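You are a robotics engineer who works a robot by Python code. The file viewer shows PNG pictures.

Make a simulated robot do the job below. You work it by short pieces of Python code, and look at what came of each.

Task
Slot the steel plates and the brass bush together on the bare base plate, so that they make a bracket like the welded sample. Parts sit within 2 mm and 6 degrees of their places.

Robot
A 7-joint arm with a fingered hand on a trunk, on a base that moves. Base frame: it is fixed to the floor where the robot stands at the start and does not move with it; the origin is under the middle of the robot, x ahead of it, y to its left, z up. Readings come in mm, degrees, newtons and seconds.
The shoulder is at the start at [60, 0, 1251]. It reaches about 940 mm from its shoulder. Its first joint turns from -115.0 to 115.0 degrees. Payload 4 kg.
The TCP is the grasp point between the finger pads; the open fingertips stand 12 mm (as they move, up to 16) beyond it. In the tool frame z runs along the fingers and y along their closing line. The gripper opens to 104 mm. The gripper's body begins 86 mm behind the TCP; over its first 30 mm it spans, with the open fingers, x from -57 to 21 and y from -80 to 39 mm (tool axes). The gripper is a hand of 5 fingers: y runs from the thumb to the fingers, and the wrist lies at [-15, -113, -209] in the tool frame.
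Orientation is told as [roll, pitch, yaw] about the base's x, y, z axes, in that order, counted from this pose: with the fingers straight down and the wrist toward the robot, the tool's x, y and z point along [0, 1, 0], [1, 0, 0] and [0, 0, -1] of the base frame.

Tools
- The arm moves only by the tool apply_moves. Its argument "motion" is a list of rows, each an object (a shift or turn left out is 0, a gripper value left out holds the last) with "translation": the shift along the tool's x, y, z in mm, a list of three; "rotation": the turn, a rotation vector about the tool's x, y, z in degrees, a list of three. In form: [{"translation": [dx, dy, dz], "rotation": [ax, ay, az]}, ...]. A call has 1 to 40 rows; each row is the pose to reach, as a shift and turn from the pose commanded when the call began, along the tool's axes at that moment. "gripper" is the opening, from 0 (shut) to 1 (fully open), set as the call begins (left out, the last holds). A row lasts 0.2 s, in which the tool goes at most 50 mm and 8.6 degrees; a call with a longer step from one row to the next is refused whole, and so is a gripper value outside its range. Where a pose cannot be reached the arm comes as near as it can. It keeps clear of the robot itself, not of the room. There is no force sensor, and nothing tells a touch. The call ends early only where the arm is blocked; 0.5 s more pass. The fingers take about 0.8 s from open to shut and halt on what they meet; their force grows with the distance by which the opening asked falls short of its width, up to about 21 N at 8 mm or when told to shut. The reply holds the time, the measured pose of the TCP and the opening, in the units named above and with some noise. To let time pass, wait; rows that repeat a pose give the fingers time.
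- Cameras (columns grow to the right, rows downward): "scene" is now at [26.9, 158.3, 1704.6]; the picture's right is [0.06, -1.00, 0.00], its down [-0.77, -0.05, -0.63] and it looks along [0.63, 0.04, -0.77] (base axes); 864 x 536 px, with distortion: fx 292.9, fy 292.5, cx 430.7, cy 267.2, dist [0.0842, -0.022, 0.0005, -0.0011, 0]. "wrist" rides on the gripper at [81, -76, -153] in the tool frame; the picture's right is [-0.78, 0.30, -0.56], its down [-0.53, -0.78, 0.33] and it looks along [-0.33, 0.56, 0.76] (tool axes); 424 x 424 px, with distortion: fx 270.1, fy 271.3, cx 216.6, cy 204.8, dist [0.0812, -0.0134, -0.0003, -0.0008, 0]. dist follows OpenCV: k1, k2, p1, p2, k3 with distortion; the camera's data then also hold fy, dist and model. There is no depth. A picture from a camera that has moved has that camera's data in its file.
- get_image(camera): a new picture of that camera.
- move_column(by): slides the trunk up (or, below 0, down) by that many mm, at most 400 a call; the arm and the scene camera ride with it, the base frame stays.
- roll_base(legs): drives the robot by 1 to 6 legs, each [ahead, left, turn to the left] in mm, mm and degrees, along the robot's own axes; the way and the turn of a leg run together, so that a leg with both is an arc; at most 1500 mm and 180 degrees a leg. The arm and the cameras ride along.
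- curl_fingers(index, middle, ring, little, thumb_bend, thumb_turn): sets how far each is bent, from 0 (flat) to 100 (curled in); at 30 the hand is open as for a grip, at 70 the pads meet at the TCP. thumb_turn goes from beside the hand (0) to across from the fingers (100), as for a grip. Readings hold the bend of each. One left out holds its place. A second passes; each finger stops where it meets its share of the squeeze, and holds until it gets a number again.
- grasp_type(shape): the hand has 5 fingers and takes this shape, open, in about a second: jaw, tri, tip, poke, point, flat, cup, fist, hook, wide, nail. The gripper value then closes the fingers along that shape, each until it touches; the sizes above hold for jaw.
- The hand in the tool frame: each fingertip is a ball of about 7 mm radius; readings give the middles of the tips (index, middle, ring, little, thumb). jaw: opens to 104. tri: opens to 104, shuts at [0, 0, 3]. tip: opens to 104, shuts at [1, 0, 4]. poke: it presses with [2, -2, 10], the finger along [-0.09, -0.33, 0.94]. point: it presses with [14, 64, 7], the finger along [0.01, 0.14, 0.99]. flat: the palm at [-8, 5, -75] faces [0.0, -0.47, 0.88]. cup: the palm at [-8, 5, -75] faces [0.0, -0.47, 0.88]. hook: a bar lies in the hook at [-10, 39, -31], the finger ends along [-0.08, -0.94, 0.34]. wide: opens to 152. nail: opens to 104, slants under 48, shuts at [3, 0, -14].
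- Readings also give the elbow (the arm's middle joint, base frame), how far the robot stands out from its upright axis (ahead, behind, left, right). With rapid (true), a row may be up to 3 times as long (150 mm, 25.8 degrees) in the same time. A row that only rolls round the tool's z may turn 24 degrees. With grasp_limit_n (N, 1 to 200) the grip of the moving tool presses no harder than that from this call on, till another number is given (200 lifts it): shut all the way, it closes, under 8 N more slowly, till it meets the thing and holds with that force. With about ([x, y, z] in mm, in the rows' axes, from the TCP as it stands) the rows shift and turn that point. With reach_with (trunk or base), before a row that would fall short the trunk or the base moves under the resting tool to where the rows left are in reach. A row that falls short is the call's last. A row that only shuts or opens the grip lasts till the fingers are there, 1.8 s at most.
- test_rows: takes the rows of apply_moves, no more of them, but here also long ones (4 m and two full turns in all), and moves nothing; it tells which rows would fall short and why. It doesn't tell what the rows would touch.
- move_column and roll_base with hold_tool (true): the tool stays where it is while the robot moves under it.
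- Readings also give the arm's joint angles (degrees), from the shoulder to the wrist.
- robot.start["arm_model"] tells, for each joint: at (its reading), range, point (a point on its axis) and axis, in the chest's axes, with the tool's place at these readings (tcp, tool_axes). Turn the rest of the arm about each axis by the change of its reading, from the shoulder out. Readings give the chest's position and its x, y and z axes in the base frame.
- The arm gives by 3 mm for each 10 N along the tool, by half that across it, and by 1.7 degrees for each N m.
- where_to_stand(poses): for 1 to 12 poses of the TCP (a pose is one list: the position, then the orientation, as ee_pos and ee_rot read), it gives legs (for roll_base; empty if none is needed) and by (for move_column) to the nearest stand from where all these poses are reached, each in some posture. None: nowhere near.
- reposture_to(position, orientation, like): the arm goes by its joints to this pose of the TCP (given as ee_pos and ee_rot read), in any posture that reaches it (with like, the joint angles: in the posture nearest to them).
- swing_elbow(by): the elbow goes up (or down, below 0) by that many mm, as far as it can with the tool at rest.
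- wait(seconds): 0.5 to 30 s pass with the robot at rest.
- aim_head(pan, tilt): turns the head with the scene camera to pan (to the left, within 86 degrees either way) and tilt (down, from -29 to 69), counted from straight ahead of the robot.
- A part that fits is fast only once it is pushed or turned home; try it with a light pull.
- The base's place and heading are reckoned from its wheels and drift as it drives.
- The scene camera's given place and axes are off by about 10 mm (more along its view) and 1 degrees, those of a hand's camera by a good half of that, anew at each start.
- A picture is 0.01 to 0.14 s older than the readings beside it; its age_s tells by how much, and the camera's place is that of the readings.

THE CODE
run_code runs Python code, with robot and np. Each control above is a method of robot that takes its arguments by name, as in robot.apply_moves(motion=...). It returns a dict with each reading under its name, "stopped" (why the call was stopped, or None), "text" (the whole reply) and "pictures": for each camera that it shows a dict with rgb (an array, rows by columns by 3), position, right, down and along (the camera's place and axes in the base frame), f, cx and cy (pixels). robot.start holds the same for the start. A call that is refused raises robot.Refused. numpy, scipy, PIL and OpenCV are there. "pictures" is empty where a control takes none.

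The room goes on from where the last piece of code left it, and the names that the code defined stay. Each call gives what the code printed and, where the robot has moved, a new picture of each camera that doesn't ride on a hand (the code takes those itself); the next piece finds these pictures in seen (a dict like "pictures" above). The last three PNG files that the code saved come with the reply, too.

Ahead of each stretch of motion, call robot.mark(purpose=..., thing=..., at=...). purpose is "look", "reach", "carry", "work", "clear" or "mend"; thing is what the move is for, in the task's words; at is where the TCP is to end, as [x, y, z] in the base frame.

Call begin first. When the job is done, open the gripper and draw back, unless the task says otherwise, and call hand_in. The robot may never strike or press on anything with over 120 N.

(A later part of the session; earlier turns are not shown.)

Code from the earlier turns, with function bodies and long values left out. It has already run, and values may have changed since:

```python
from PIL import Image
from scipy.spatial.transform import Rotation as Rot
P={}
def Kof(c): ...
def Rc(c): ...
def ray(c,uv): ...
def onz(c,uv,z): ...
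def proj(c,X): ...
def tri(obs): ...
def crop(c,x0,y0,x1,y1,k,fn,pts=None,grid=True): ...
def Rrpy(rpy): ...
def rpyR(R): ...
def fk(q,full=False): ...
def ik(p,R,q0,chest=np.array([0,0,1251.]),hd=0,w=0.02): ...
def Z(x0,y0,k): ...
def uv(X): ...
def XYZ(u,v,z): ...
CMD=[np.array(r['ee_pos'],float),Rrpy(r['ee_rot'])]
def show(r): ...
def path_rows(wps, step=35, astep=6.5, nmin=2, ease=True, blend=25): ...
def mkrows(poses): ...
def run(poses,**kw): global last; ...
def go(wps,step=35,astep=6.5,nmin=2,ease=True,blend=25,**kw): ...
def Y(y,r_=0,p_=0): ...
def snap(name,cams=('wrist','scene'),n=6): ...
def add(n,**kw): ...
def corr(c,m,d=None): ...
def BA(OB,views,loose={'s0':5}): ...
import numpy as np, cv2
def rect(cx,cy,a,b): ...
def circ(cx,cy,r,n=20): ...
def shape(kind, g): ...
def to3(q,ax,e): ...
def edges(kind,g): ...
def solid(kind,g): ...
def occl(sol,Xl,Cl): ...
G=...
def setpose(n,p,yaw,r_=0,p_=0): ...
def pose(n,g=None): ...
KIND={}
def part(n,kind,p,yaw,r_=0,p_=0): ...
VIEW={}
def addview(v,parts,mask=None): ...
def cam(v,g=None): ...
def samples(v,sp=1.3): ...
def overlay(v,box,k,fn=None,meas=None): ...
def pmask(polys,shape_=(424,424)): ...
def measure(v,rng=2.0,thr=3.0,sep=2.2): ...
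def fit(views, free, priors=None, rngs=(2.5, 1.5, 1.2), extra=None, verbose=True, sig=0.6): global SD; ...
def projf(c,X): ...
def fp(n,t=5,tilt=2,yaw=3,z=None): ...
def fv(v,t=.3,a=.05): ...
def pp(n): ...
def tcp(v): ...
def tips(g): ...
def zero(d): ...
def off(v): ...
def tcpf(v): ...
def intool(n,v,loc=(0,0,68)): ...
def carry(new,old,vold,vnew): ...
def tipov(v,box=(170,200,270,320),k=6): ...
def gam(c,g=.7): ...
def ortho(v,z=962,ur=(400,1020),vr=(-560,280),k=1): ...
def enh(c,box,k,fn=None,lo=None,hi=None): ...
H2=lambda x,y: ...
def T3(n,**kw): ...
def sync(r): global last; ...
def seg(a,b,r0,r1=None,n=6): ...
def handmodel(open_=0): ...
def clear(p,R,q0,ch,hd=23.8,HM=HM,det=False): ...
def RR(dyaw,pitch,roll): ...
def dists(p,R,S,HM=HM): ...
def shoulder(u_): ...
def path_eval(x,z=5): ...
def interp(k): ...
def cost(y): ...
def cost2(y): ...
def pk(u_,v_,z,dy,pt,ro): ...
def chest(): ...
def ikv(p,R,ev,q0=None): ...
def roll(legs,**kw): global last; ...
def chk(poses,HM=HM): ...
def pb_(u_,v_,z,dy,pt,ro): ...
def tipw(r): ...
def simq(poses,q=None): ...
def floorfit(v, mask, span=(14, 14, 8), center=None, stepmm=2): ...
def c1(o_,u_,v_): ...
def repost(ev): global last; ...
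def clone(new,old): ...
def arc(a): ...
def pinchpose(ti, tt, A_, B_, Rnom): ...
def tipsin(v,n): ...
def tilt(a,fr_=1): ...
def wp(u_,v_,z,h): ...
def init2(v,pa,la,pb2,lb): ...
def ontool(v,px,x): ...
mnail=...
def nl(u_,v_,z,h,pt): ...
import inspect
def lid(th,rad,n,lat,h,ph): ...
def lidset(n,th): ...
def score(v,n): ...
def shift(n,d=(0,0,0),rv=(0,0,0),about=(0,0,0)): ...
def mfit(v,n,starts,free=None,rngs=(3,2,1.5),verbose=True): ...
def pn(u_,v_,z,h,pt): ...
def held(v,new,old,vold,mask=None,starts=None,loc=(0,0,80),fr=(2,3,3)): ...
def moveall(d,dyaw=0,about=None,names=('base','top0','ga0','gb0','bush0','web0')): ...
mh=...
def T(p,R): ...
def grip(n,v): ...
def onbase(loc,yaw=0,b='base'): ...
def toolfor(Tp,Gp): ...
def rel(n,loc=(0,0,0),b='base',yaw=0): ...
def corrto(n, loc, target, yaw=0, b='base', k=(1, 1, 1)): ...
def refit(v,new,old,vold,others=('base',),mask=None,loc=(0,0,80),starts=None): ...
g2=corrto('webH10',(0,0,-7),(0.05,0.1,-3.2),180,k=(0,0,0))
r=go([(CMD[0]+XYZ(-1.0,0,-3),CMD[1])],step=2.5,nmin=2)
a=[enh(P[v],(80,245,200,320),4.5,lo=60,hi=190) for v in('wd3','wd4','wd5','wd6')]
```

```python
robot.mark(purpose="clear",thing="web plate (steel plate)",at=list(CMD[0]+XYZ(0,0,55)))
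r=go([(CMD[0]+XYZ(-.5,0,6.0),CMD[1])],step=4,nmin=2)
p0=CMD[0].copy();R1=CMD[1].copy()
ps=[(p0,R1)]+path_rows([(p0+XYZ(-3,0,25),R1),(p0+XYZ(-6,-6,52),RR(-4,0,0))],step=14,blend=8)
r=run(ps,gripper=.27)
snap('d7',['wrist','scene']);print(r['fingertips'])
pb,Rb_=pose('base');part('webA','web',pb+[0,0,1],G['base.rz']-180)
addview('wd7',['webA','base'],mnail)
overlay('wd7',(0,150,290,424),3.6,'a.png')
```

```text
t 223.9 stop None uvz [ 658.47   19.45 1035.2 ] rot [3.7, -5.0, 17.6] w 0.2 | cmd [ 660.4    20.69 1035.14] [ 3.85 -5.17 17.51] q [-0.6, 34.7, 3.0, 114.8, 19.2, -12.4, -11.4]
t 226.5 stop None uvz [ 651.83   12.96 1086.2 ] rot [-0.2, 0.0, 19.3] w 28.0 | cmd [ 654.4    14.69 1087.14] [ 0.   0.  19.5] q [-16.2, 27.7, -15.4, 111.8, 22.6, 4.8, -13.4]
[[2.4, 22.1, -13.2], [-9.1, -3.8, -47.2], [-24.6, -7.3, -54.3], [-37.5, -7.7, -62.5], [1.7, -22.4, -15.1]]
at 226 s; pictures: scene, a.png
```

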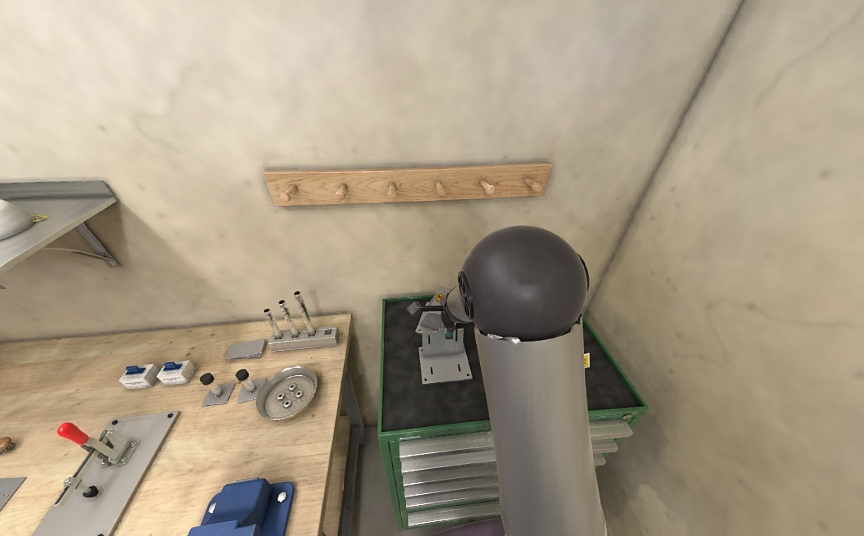

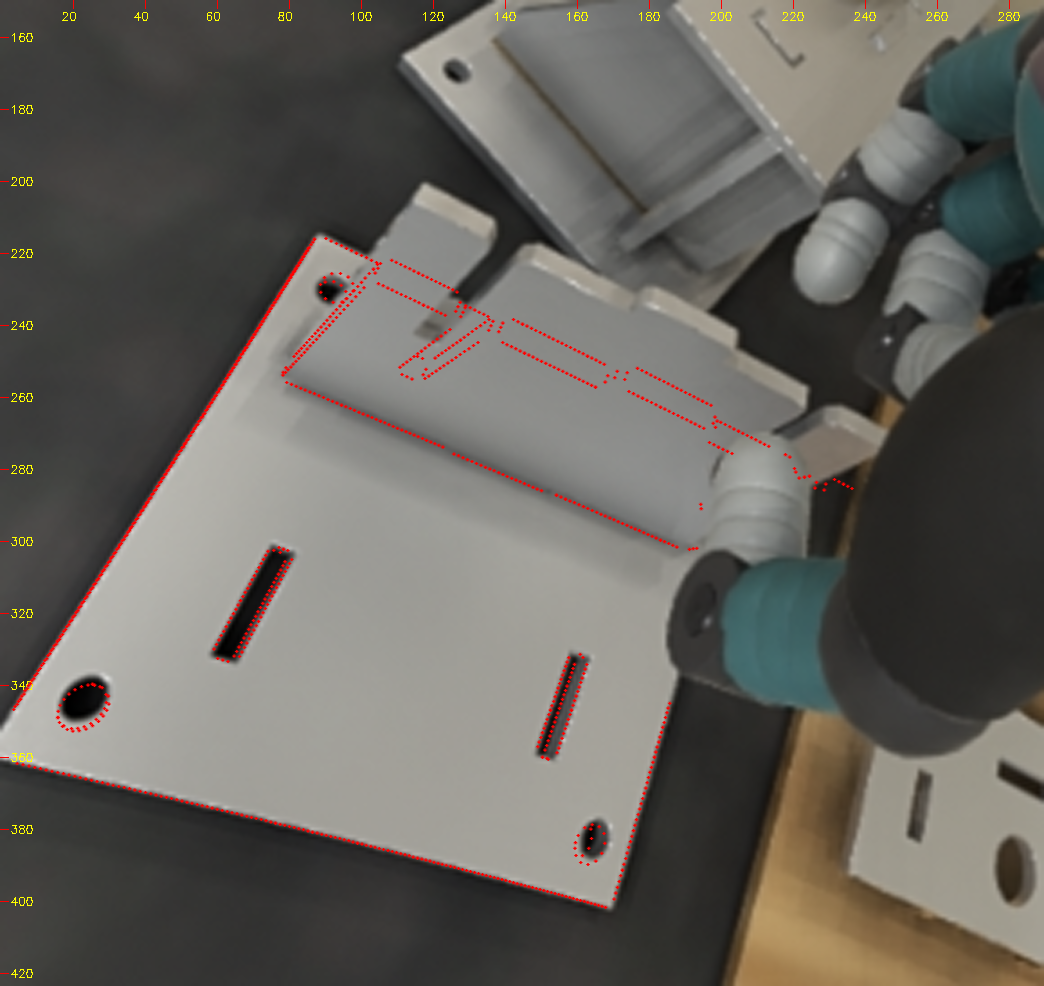

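```python
mn3=pmask([[(184,340),(186,308),(195,300),(195,276),(203,267),(219,267),(227,278),(227,302),(237,300),(240,275),(249,265),(238,250),(240,232),(232,236),(218,230),(218,212),(232,185),(262,160),(300,143),(423,190),(423,423),(385,423),(325,335),(255,368),(232,345)]])
VIEW['wd7']['mask']=mn3
G['webA.ry']=-10
mfit('wd7','webA',[((0,0,dz),(0,a,0)) for dz in(0,2) for a in(-2,-1,0,1,2)],free=fp('webA',2,3,2))
fit(['wd7'],{**fp('webA',2,3,2),**fp('base',2,0,1)},rngs=(2,1.5,1.2));pp('webA');pp('base');print(rel('webA',(0,0,0),yaw=180),rel('webA',(0,0,-7.2),yaw=180),rel('webA',(0,0,90),yaw=180))
a=overlay('wd7',(70,190,260,320),5.5);Image.fromarray(np.vstack([a,enh(P['wd7'],(70,230,260,320),5.5,lo=70,hi=180)])).save('a.png')
crop(P['sd7'],400,290,520,400,8,'b.png')
```

```text
{'wd7': (838, 0.17)}
scores [3.93, 3.93, 3.93, 3.93, 3.93, 3.93, 3.93, 2.8, 2.8, 2.79]
webA uvz [649.14  21.1  969.77] rpy [  -0.09  -10.66 -156.74] sd [0.21 0.25 0.43 0.21 0.09 0.13]
{'wd7': (825, 0.09)}
webA uvz [649.13  21.12 969.8 ] rpy [  -0.11  -10.65 -156.73] sd [0.21 0.25 0.43 0.21 0.09 0.13]
base uvz [648.36  20.59 968.77] rpy [-0.    0.05 23.13] sd [0.03 0.04 0.16 0.   0.   0.04]
(array([0.76, 0.54, 1.03]), array([ 0.11, 10.6 ,  0.14])) (array([-0.56,  0.55, -6.05]), array([ 0.11, 10.6 ,  0.14])) (array([17.33,  0.4 , 89.49]), array([ 0.11, 10.6 ,  0.14]))
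at 226 s; pictures: a.png, b.png
```

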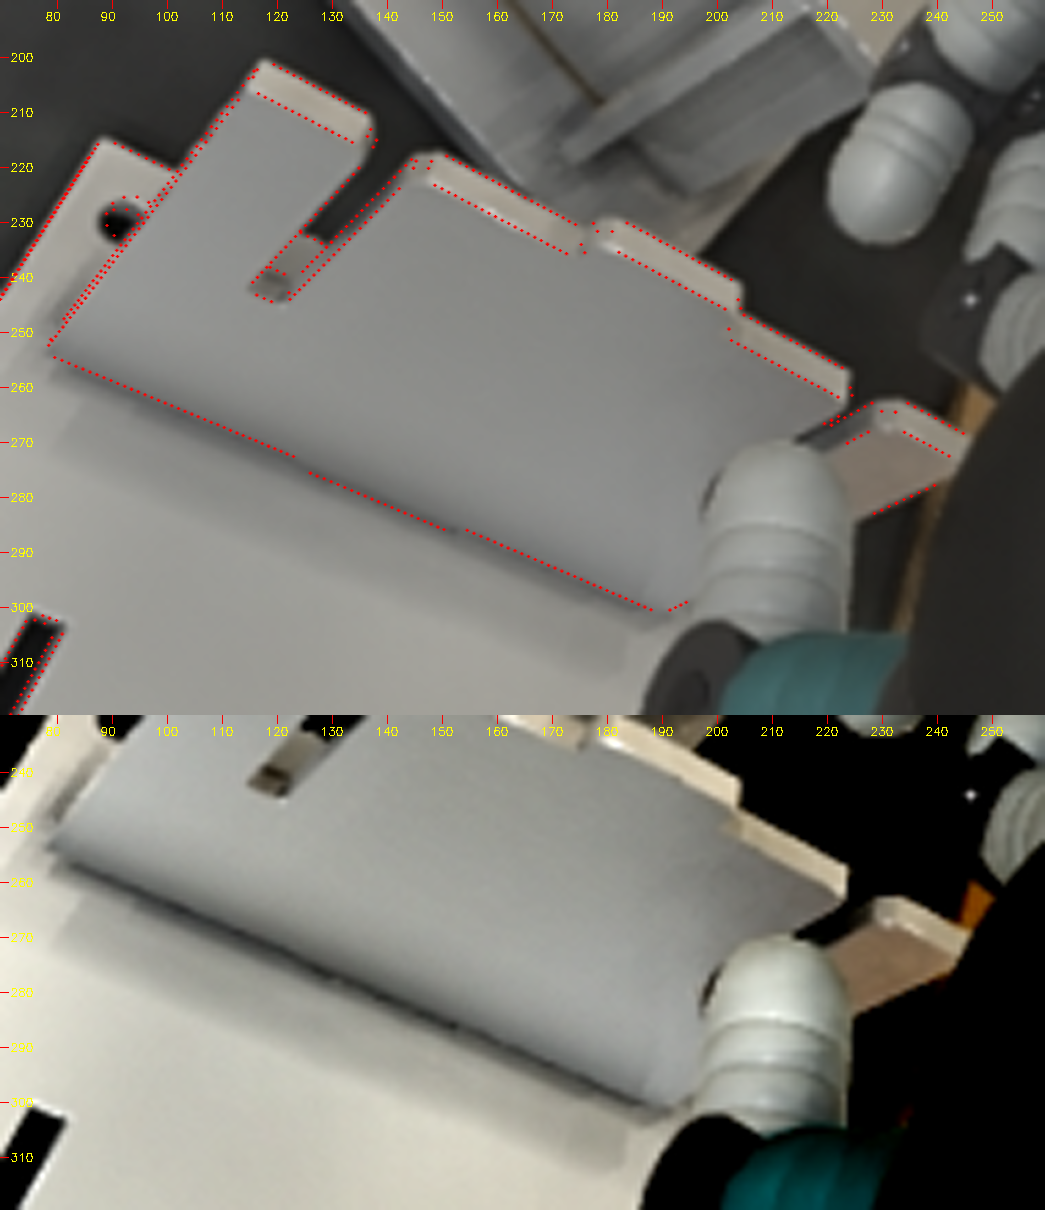

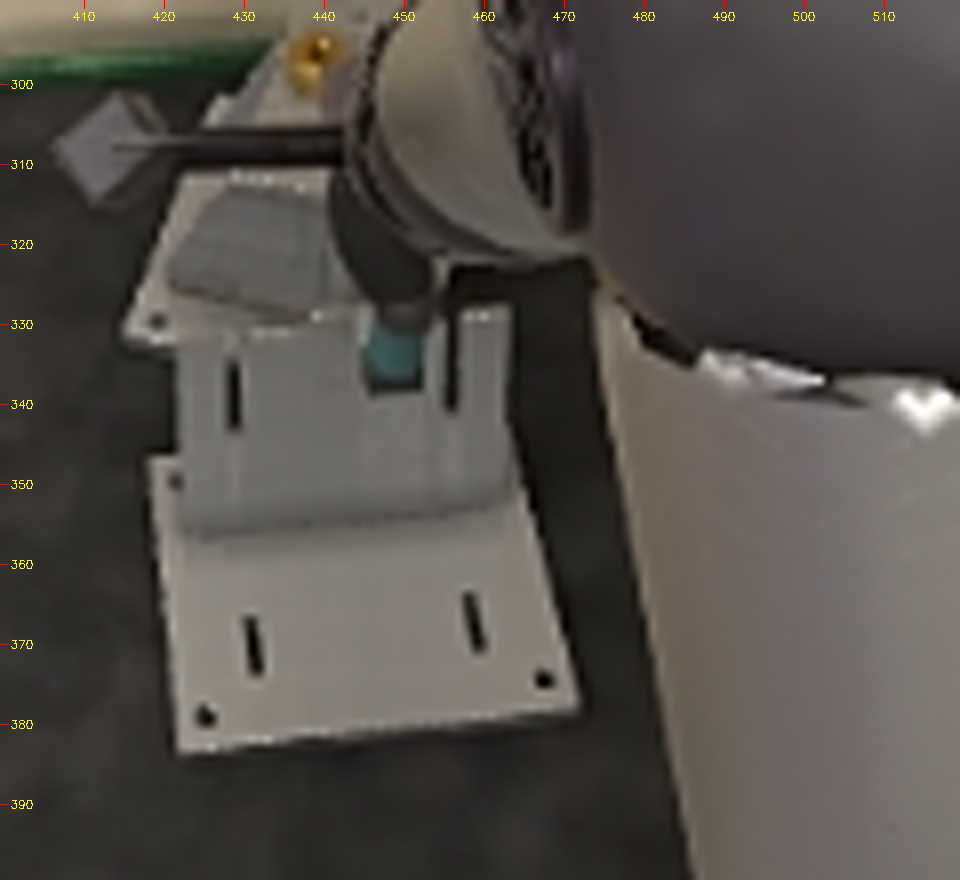

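```python
clone('baseA','base')
Bn=T(XYZ(648.8,21.0,968.4),Rot.from_euler('z',23.17,degrees=True).as_matrix())@np.linalg.inv(T(*pose('base_old')))
def setT(n,M,kind=None):
    e=Rot.from_matrix(M[:3,:3]).as_euler('xyz',degrees=True);setpose(n,M[:3,3],e[2],e[0],e[1])
    if kind: KIND[n]=kind
for n in['top0','ga0','gb0','bush0','web0']: setT(n,Bn@T(*pose(n+'_old')));pp(n)
def gpick(n,up=0,PNg=(2.8,-3,-13.5)):
    p,R=pose(n);Rt=Y(G[n+'.rz']);return p+R@[0,19.7,80]-Rt@np.array(PNg)+[0,0,up],Rt
g=gpick('gb0',42);print(uv(g[0]),rpyR(g[1]))
ps=path_rows([(g[0]+XYZ(-8,70,12),g[1]),g],step=38,blend=20);print(len(ps),simq(ps))
robot.mark(purpose="reach",thing="first gusset (steel plate) in the rack",at=list(gpick('gb0')[0]))
r=run(ps)
snap('e1',['wrist']);print(r['fingertips'])
addview('we1',['gb0','ga0','top0'],mn3)
overlay('we1',(0,120,320,424),3.3,'a.png')
```

```text
top0 uvz [ 620.65 -169.59  983.28] rpy [ 0.    0.   19.33] sd [0 0 0 0 0 0]
ga0 uvz [ 731.79 -202.64  975.45] rpy [ 0.   -0.1  19.36] sd [0 0 0 0 0 0]
gb0 uvz [ 676.82 -198.62  975.7 ] rpy [ 0.   -0.08 19.39] sd [0 0 0 0 0 0]
bush0 uvz [ 538.89 -163.76  994.19] rpy [ 0.    0.   18.52] sd [0 0 0 0 0 0]
web0 uvz [ 788.43 -181.71  975.75] rpy [ 0.   -0.19 19.38] sd [0 0 0 0 0 0]
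[ 680.91 -181.97 1084.2 ] [ 0.    0.   19.39]
7 (array([ 32.8,  35.8,  13.8,  98.4,  20. ,  12.3, -38.7]), [array([ 308.,   21., 1557.]), array([ 311.,   -7., 1557.]), array([ 313.,  -37., 1555.]), array([ 313.,  -65., 1551.]), array([ 316.,  -92., 1544.]), array([ 318., -116., 1535.]), array([ 318., -124., 1532.])])
t 229.0 stop None uvz [ 679.87 -185.37 1085.3 ] rot [-0.1, 0.0, 19.3] w 28.0 | cmd [ 680.91 -181.97 1084.2 ] [ 0.    0.   19.39] q [33.4, 35.3, 14.3, 98.8, 19.2, 12.3, -38.2]
[[2.4, 22.1, -13.2], [-9.1, -3.8, -47.2], [-24.6, -7.3, -54.3], [-37.5, -7.7, -62.5], [1.7, -22.4, -15.1]]
at 229 s; pictures: scene, a.png
```

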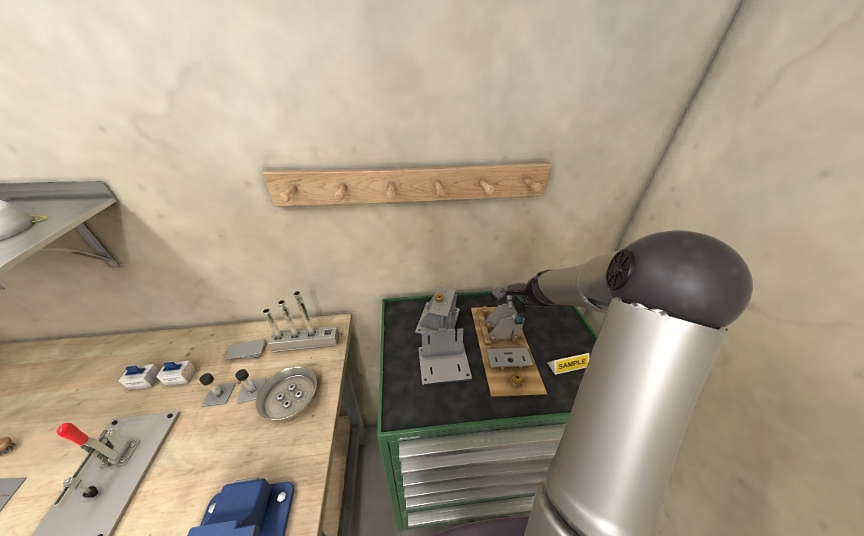

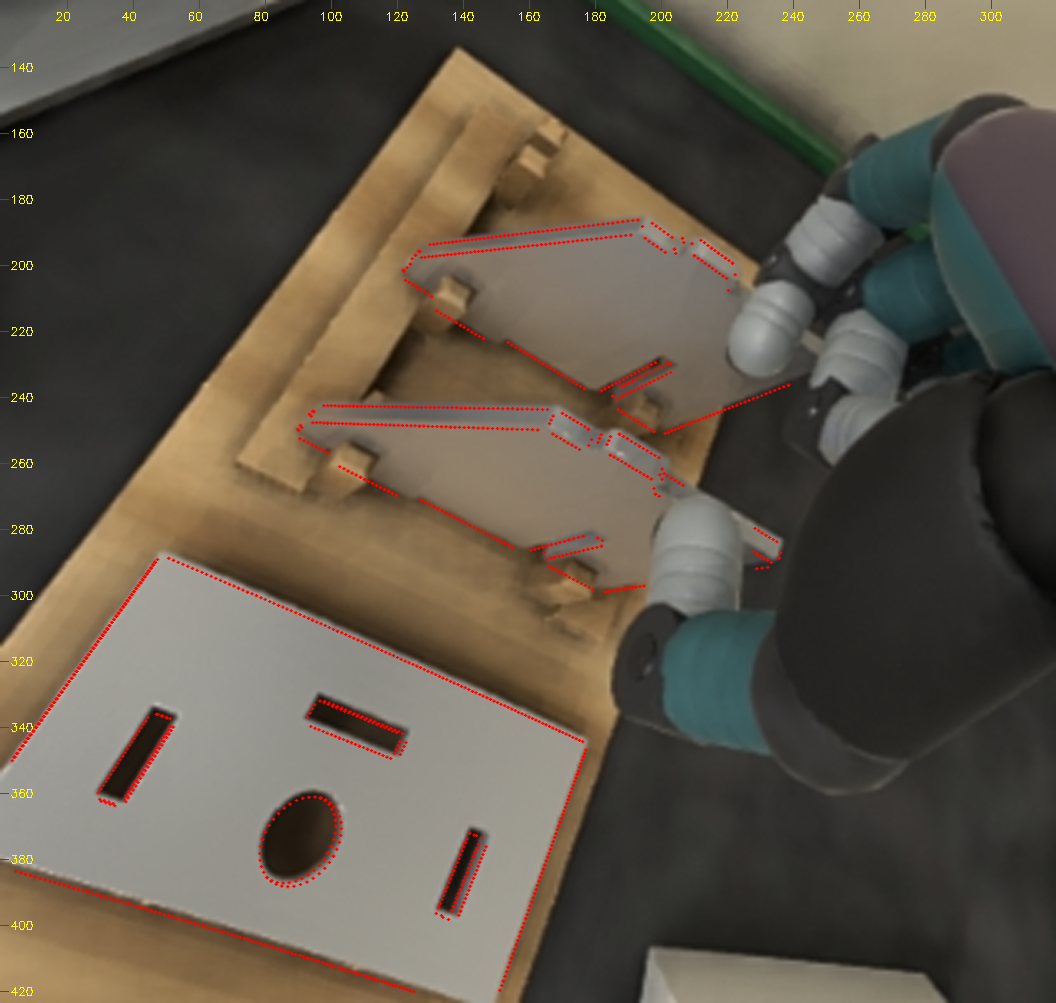

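```python
mk=mn3|pmask([[(92,262),(104,250),(115,256),(113,266),(103,273)],[(163,296),(174,286),(183,291),(180,302),(170,306)],[(124,212),(135,200),(146,206),(143,216),(133,224)],[(185,246),(195,236),(203,241),(200,250),(190,254)]])
VIEW['we1']['mask']=mk
fit(['we1'],{**fp('gb0',2,1,1),**fp('ga0',2,1,1),**fp('top0',2,0,1)},rngs=(3,2,1.5));
for n in('gb0','ga0','top0'): pp(n)
fit(['we1'],{**fp('gb0',2,1,1),**fp('ga0',2,1,1),**fp('top0',2,.5,1),'tcx':1,'tD':1,'tW':.3,'tsw':.5,'tsl':.5,'tgy':1,'tgl':.5,'thx':1,'thr':.5},rngs=(1.5,1.2),verbose=2)
print(intool('gb0','we1',(0,19.7,80)))
a=overlay('we1',(80,175,250,310),6,'a.png');overlay('we1',(0,280,190,424),5.5,'b.png')
```

```text
{'we1': (999, 0.1)}
gb0 uvz [ 677.86 -198.51  975.78] rpy [-0.06 -0.11 19.37] sd [0.3  0.27 0.79 0.19 0.12 0.12]
ga0 uvz [ 732.95 -202.57  974.66] rpy [ 0.1   0.05 19.09] sd [0.43 0.21 0.95 0.2  0.2  0.26]
top0 uvz [ 621.65 -169.42  983.3 ] rpy [ 0.    0.   19.37] sd [0.03 0.04 0.13 0.   0.   0.05]
{'we1': (997, 0.09)}
gb0.x=700.80(0.31), gb0.y=88.24(0.27), gb0.z=975.77(0.79), gb0.rz=19.37(0.12), gb0.rx=-0.07(0.19), gb0.ry=-0.11(0.12), ga0.x=753.16(0.43), ga0.y=106.41(0.21), ga0.z=974.15(0.95), ga0.rz=18.97(0.26), ga0.rx=0.11(0.20), ga0.ry=0.14(0.20), top0.x=637.76(0.12), top0.y=92.55(0.09), top0.z=983.24(0.44), top0.rz=19.38(0.05), top0.rx=-0.01(0.26), top0.ry=0.06(0.36), tcx=-11.97(0.11), tD=58.06(0.11), tW=119.94(0.18), tsw=5.69(0.13), tsl=24.66(0.35), tgy=19.03(0.18), tgl=16.73(0.28), thx=23.03(0.15), thr=8.40(0.09)
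(array([ 6.48, -1.88, 30.18]), array([ 0.2 , -0.12, -0.01]))
at 229 s; pictures: a.png, b.png
```

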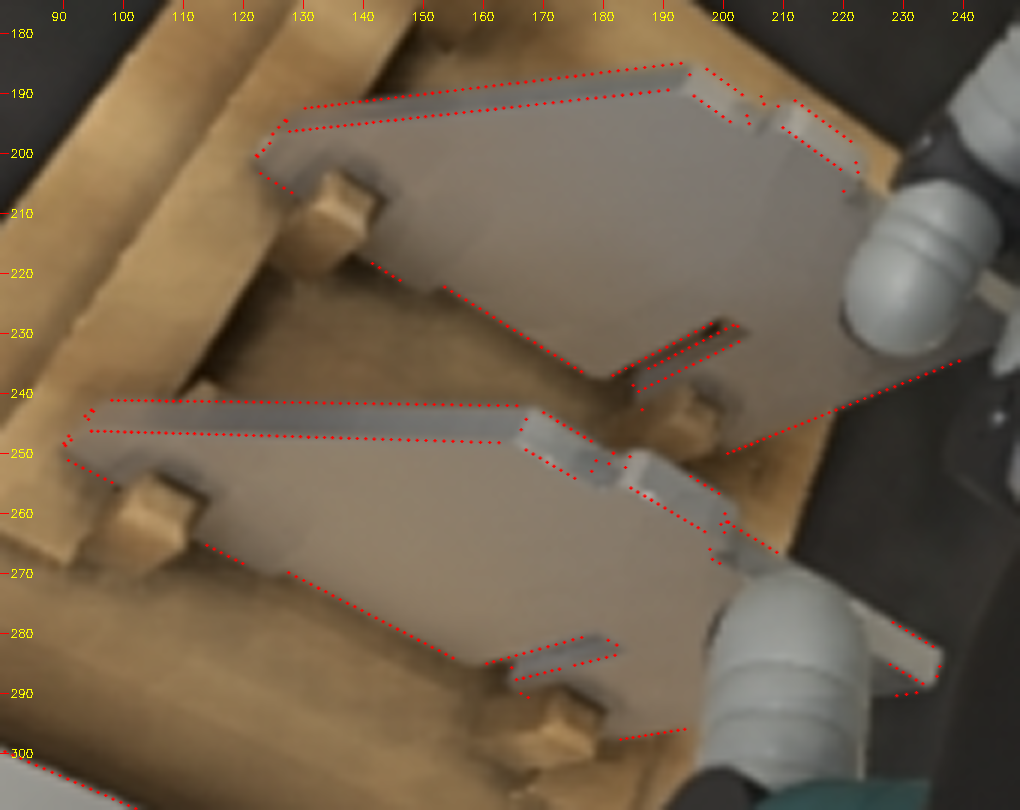

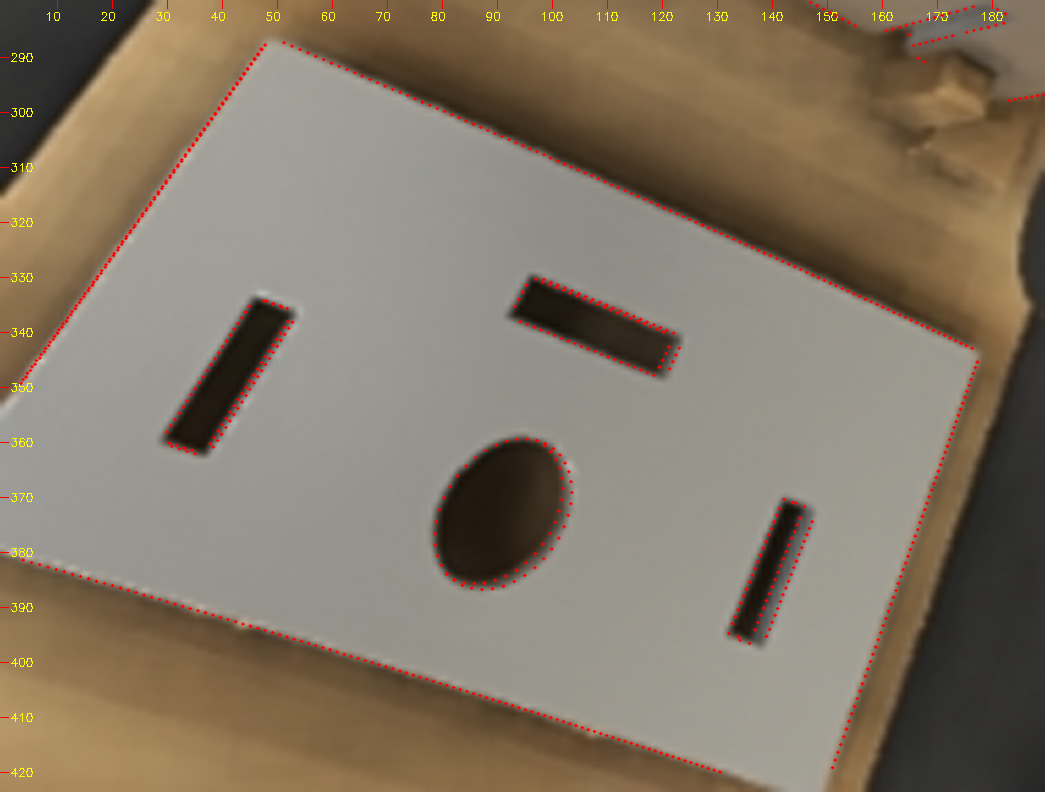

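```python
d=intool('gb0','we1',(0,19.7,80))[0]-np.array([2.8,-3.5,-13.5]);p=CMD[0]+CMD[1]@d
r=go([(p,CMD[1])],step=16)
r=run([(CMD[0],CMD[1])],gripper=0,grasp_limit_n=7)
snap('e2',['wrist']);print(r['fingertips'])
addview('we2',['g1'],mh);clone('g1','gb0')
overlay('we2',(70,170,280,340),4.8,'a.png')
```

```text
t 230.2 stop None uvz [ 680.53 -180.1  1040.3 ] rot [-0.1, 0.0, 19.3] w 28.0 | cmd [ 682.79 -178.42 1040.51] [ 0.    0.   19.39] q [34.4, 40.9, 16.5, 99.5, 18.8, 6.0, -39.7]
t 232.5 stop None uvz [ 681.66 -179.5  1041.7 ] rot [-0.1, -0.1, 19.3] w 1.2 | cmd [ 682.79 -178.42 1040.51] [ 0.    0.   19.39] q [34.5, 40.9, 16.6, 99.5, 18.8, 6.0, -39.7]
[[5.6, 4.4, -13.5], [-7.7, -2.5, -55.2], [-24.8, -5.5, -63.2], [-35.6, -7.2, -69.2], [3.2, -12.0, -16.0]]
at 232 s; pictures: scene, a.png
```

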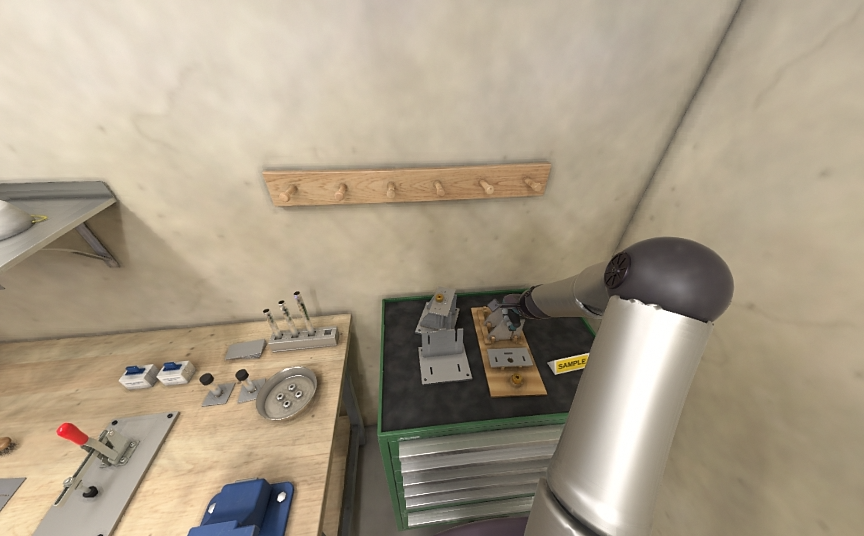

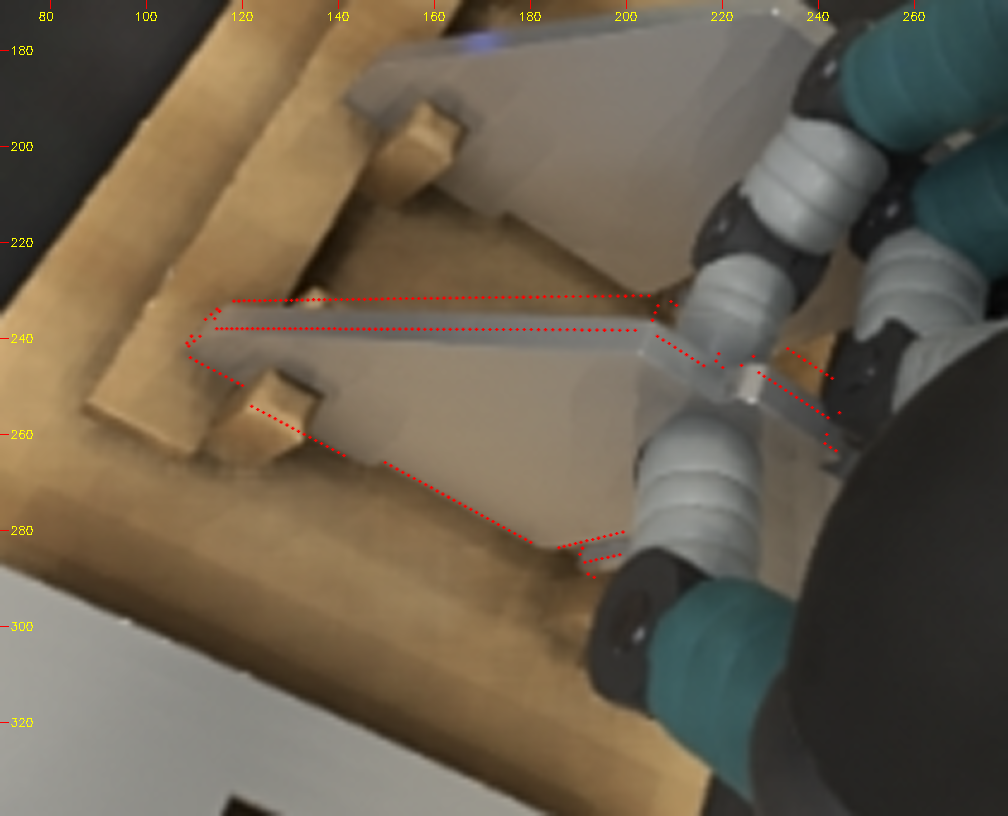

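```python
mg=pmask([[(190,340),(191,290),(201,283),(201,263),(207,255),(222,254),(230,263),(230,290),(247,266),(241,262),(243,238),(236,232),(232,243),(222,246),(209,238),(213,215),(235,178),(300,143),(423,190),(423,423),(385,423),(325,335),(255,368),(232,345)]])
VIEW['we2']['mask']=mg|pmask([[(112,262),(126,244),(139,252),(136,264),(124,268)],[(183,290),(200,285),(200,310),(183,310)]])
mfit('we2','g1',[((0,0,0),(0,a,0)) for a in(-3,-2,-1)],free=fp('g1',2,2,2));print(intool('g1','we2',(0,19.7,80)));print(tipsin('we2','g1')[[0,3]])
pg,Rg=pose('g1');dx=-(Rg@[0,0,80])*[1,1,0];print(uv(dx))
robot.mark(purpose="carry",thing="first gusset (steel plate): lift it out of the rack",at=list(CMD[0]+dx+[0,0,45]))
p0=CMD[0].copy()
r=go([(p0+dx*.9+[0,0,4],CMD[1]),(p0+dx*.9+[0,0,14],CMD[1])],step=4,blend=2,grasp_limit_n=13)
snap('e3',['wrist']);print(r['fingertips'])
held('we3','g2','g1','we2',mask=mg,loc=(0,19.7,80))
overlay('we3',(70,170,280,340),4.8,'a.png')
```

```text
{'we2': (241, 0.19)}
scores [3.1, 3.1, 3.09]
g1 uvz [ 678.35 -199.32  973.54] rpy [ 0.05 -1.9  19.21] sd [0.41 0.34 1.11 0.22 0.18 0.19]
(array([ -0.15,  -4.75, -11.52]), array([ 0.28, -1.84, -0.23]))
[[ 9.19 25.5  81.66]
 [-7.12 23.05 84.7 ]]
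[ 2.65 -0.13 -0.  ]
t 233.9 stop None uvz [ 682.83 -180.33 1053.9 ] rot [-0.1, -0.1, 19.4] w 0.4 | cmd [ 685.18 -178.53 1054.51] [ 0.    0.   19.39] q [33.5, 39.3, 15.6, 99.1, 18.9, 7.9, -38.8]
[[4.1, 3.5, -14.6], [-7.7, -2.1, -59.2], [-25.9, -4.8, -65.2], [-37.6, -5.3, -71.6], [2.8, -12.0, -15.0]]
{'we3': (248, 0.17)}
scores [3.01, 3.01, 3.01, 3.0, 2.42, 2.4, 2.38, 2.29, 2.12, 1.88, 1.81, 1.8]
g2 uvz [ 676.48 -199.18  987.47] rpy [-0.72  0.15 19.15] sd [0.34 0.29 1.   0.22 0.16 0.17]
in tool (array([ -0.41,  -5.6 , -11.83]), array([-0.53,  0.17, -0.23]))
[[ 9.08 24.22 82.84]
 [-6.42 22.86 83.18]]
at 234 s; pictures: scene, a.png
```

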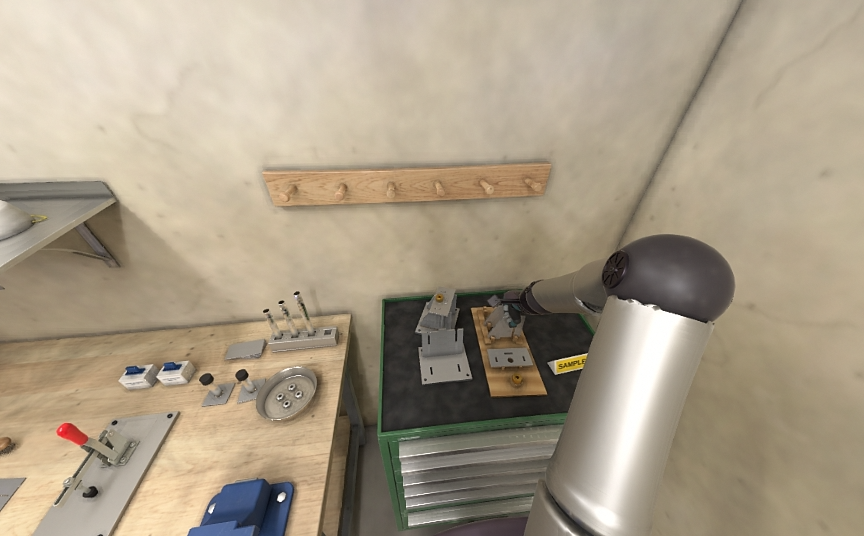

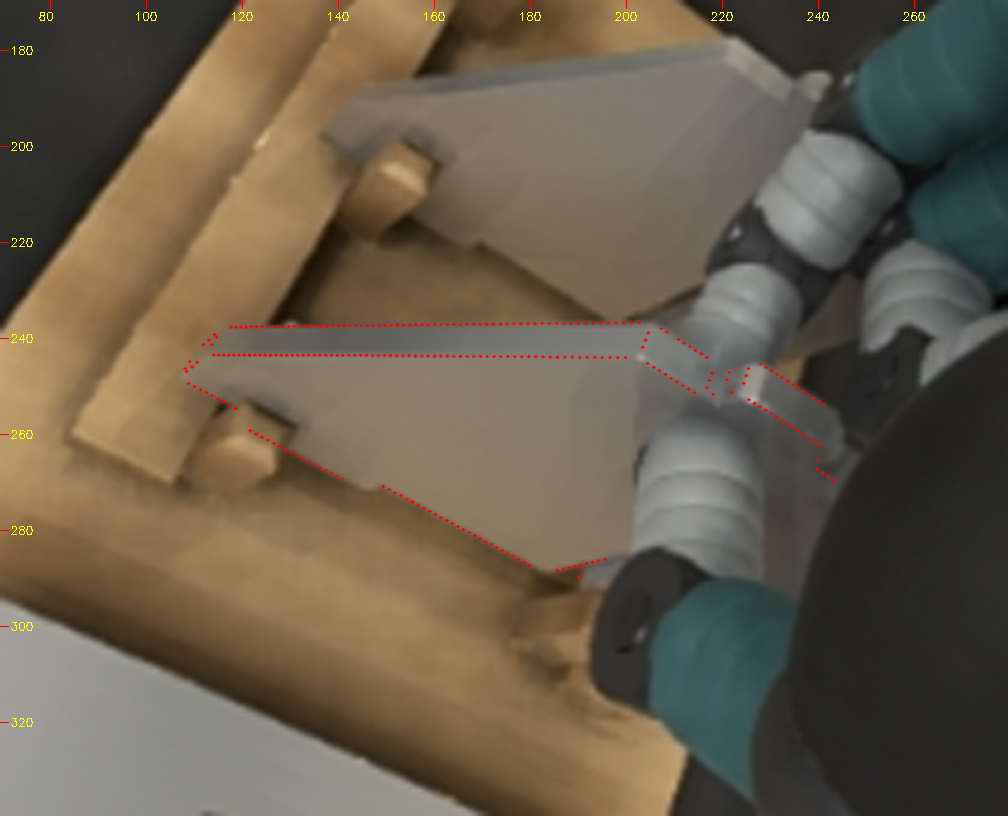

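```python
print('sample top',uv(onz(cam('wc13'),[(180,117),(114,156),(149,196),(208,150)],1063.5)))
print('sample base',uv(onz(cam('wc13'),[(64,168),(140,127)],968.5)))
setT('base',T(XYZ(648.8,21.0,968.4),Rot.from_euler('z',23.17,degrees=True).as_matrix()))
def Ttr(x,y,z): return T(np.array([x,y,z],float),np.eye(3))
def Trot(ax,a): return T(np.zeros(3),Rot.from_euler(ax,a,degrees=True).as_matrix())
def gtarget(side,h,lean,x0=None,y0=.4): return T(*pose('base'))@Ttr(.07*lean if x0 is None else x0,y0,.045*abs(lean))@Trot('y',lean)@Ttr(0,40*side,h)@Trot('z',90)
Gg=grip('g2','we3')
gh=toolfor(gtarget(1,104,10.6),Gg);print(uv(gh[0]),rpyR(gh[1]))
p0=CMD[0].copy()
W=[(p0+[0,0,45],CMD[1]),(XYZ(655,-140,1165),Y(45)),(XYZ(655,-20,1178),Y(92,0,0)),gh]
ps=path_rows(W,step=24,astep=6.5,blend=20);print(len(ps),simq(ps))
print(robot.test_rows(motion=mkrows(ps))['text'][:300])
print([ (uv((T(p,R)@Gg@[0,50,-7,1])[:3])).round(0).tolist() for p,R in ps[::2]])
```

```text
sample top [[ 846.24    6.18 1063.5 ]
 [ 737.55   50.7  1063.5 ]
 [ 715.05   -1.36 1063.5 ]
 [ 825.62  -47.96 1063.5 ]]
sample base [[743.59  94.45 968.5 ]
 [871.97  42.37 968.5 ]]
[ 661.58   66.96 1141.85] [ 11.13  -0.21 113.36]
22 (array([ 26.3,  53. ,  43.7,  69.1,   4.8,  74. , -82.6]), [array([ 333., -136., 1518.]), array([ 330., -133., 1522.]), array([ 325., -127., 1527.]), array([ 317., -121., 1534.]), array([ 302., -124., 1542.]), array([ 287., -132., 1546.]), array([ 273., -137., 1550.]), array([ 263., -141., 1553.]), array([ 261., -145., 1552.]), array([ 264., -150., 1548.]), array([ 269., -154., 1544.]), array([ 275., -158., 1540.]), array([ 282., -160., 1536.]), array([ 291., -163., 1530.]), array([ 300., -164., 1525.]), array([ 317., -164., 1515.]), array([ 340., -161., 1501.]), array([ 361., -156., 1486.]),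 array([ 378., -150., 1474.]), array([ 389., -145., 1465.]), array([ 396., -141., 1459.]), array([ 399., -140., 1458.])])
every row is in reach
fingertips at the last pose, as now bent (base frame): [[576.0, 326.0, 1156.0], [597.0, 329.0, 1198.0], [615.0, 334.0, 1200.0], [626.0, 338.0, 1204.0], [583.0, 312.0, 1157.0]]
[[682.0, -149.0, 981.0], [682.0, -149.0, 1000.0], [674.0, -142.0, 1036.0], [652.0, -125.0, 1069.0], [637.0, -104.0, 1091.0], [632.0, -76.0, 1094.0], [629.0, -49.0, 1098.0], [626.0, -22.0, 1101.0], [622.0, 15.0, 1091.0], [620.0, 45.0, 1080.0], [619.0, 60.0, 1074.0]]
at 234 s; pictures: scene
```

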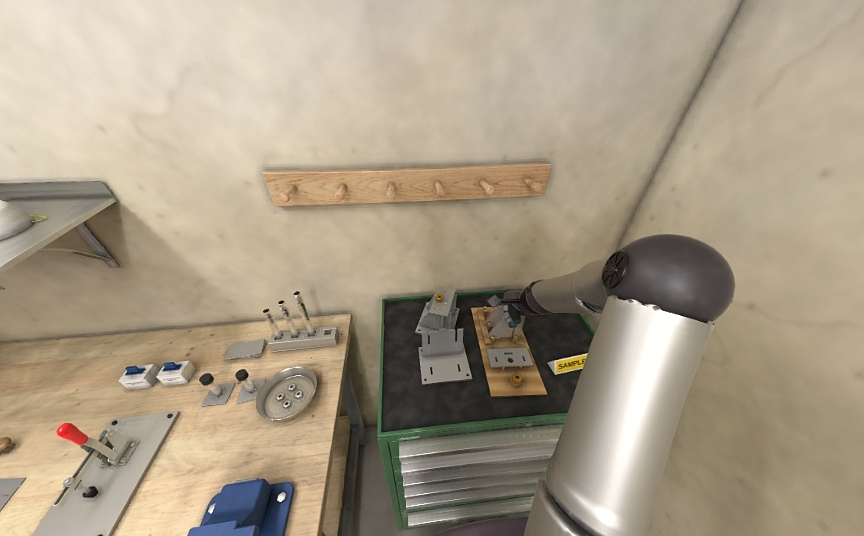

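```python
robot.mark(purpose="carry",thing="first gusset (steel plate) into the web's left slot",at=list(toolfor(gtarget(1,0,0),Gg)[0]))
r=run(ps)
snap('e4',['wrist','scene']);print(r['fingertips'])
held('we4','g3','g2','we3',mask=mg,loc=(0,19.7,80),starts=[((0,0,0),(c_,a,b),(0,23,82)) for c_ in(-3,0) for a in(-4,-1,2) for b in(-3,0,3,6)])
setT('webA',T(*pose('base'))@Ttr(.76,.54,1.0)@Trot('y',10.6)@Trot('z',180))
VIEW['we4']['parts']=['g3','webA','base']
overlay('we4',(0,130,300,424),3.4,'a.png')
```

```text
t 238.8 stop None uvz [ 659.41   67.02 1141.3 ] rot [11.2, -0.1, 113.2] w 0.4 | cmd [ 661.58   66.96 1141.85] [ 11.13  -0.21 113.36] q [25.4, 51.8, 41.2, 69.7, 7.0, 73.8, -83.8]
[[4.1, 3.5, -14.6], [-7.7, -2.1, -59.2], [-25.9, -4.8, -65.2], [-37.6, -5.3, -71.6], [2.1, -12.7, -14.6]]
{'we4': (255, 0.13)}
scores [3.96, 3.95, 3.08, 3.03, 2.43, 2.34, 2.34, 2.33, 2.32, 2.32, 2.31, 2.3, 2.23, 2.13, 2.12, 2.01, 2.01, 1.78, 1.7, 1.67, 1.66, 1.64, 1.57, 1.51]
g3 uvz [ 669.66   56.94 1070.61] rpy [  8.94   3.78 118.08] sd [0.25 0.22 0.97 0.24 0.17 0.16]
in tool (array([ -0.61,  -5.86, -10.92]), array([-2.19,  4.7 ,  3.91]))
[[ 9.33 23.58 84.61]
 [-6.91 22.75 83.25]]
at 239 s; pictures: scene, a.png
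```

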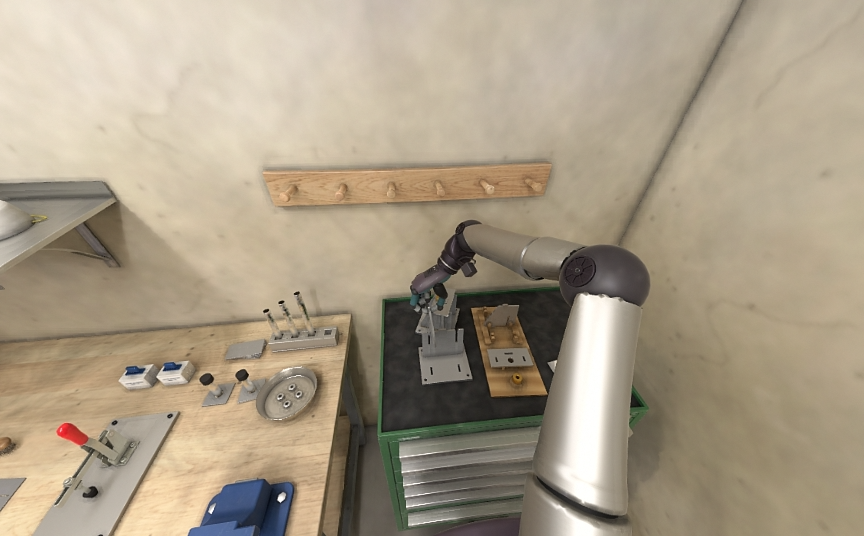

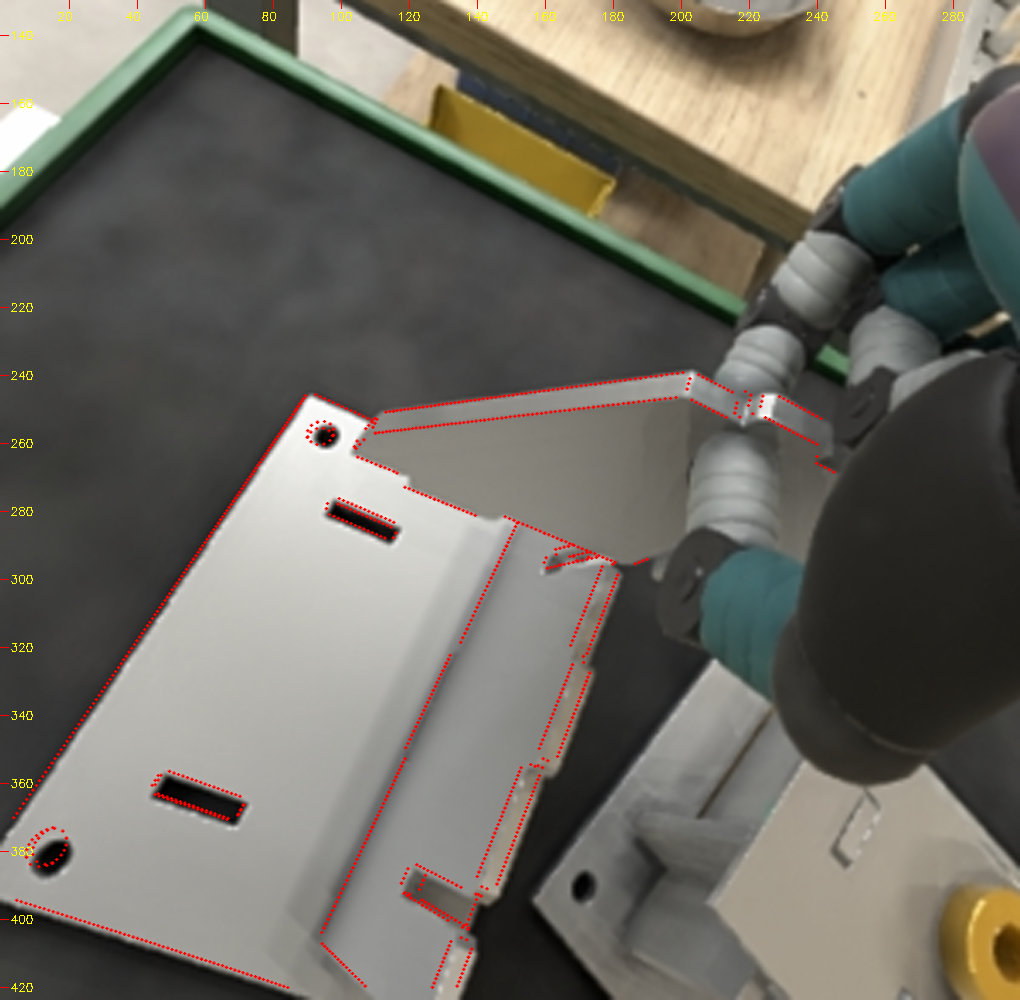

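```python
fit(['we4'],{**fp('base',2,0,1),**fp('webA',2,2,1)},rngs=(3,2,1.5));pp('base');print(rel('webA',yaw=180))
clone('gb1','gb0')
a=[overlay('we4',(90,225,260,320),6)]
G0=dict(G)
fr={**fp('g3',3,2,2),**fp('g2',3,2,2),**fp('g1',3,2,2),**fp('gb0',3,1,2),**fp('ga0',3,1,2),'gB':2,'gF':2,'gT':2,'gty':2,'gtt':1,'gby':2,'gbt':1,'gh':1,'ghs':1}
fit(['we1','we2','we3','we4'],fr,rngs=(3,2.5,2,1.5),verbose=2)
a.append(overlay('we4',(90,225,260,320),6));Image.fromarray(np.vstack(a)).save('a.png')
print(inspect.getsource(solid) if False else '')
```

```text
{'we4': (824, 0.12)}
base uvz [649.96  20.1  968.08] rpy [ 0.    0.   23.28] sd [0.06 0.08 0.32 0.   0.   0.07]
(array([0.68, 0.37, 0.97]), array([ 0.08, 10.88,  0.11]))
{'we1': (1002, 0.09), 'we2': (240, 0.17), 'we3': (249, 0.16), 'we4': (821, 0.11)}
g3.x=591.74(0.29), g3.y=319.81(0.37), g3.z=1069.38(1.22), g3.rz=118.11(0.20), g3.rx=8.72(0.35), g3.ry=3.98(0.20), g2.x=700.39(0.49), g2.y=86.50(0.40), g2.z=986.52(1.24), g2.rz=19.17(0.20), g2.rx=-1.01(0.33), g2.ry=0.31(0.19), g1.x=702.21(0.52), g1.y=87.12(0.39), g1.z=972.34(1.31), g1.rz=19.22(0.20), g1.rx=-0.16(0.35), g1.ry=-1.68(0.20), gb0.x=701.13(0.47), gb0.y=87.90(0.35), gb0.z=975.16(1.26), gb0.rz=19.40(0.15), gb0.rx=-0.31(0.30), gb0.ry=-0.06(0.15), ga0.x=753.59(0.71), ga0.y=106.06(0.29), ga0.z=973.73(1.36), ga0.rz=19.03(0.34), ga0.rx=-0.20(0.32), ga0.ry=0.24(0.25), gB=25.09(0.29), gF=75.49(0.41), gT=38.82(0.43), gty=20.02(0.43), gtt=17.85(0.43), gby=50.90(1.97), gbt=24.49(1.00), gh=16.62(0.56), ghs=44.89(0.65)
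at 239 s; pictures: a.png
```

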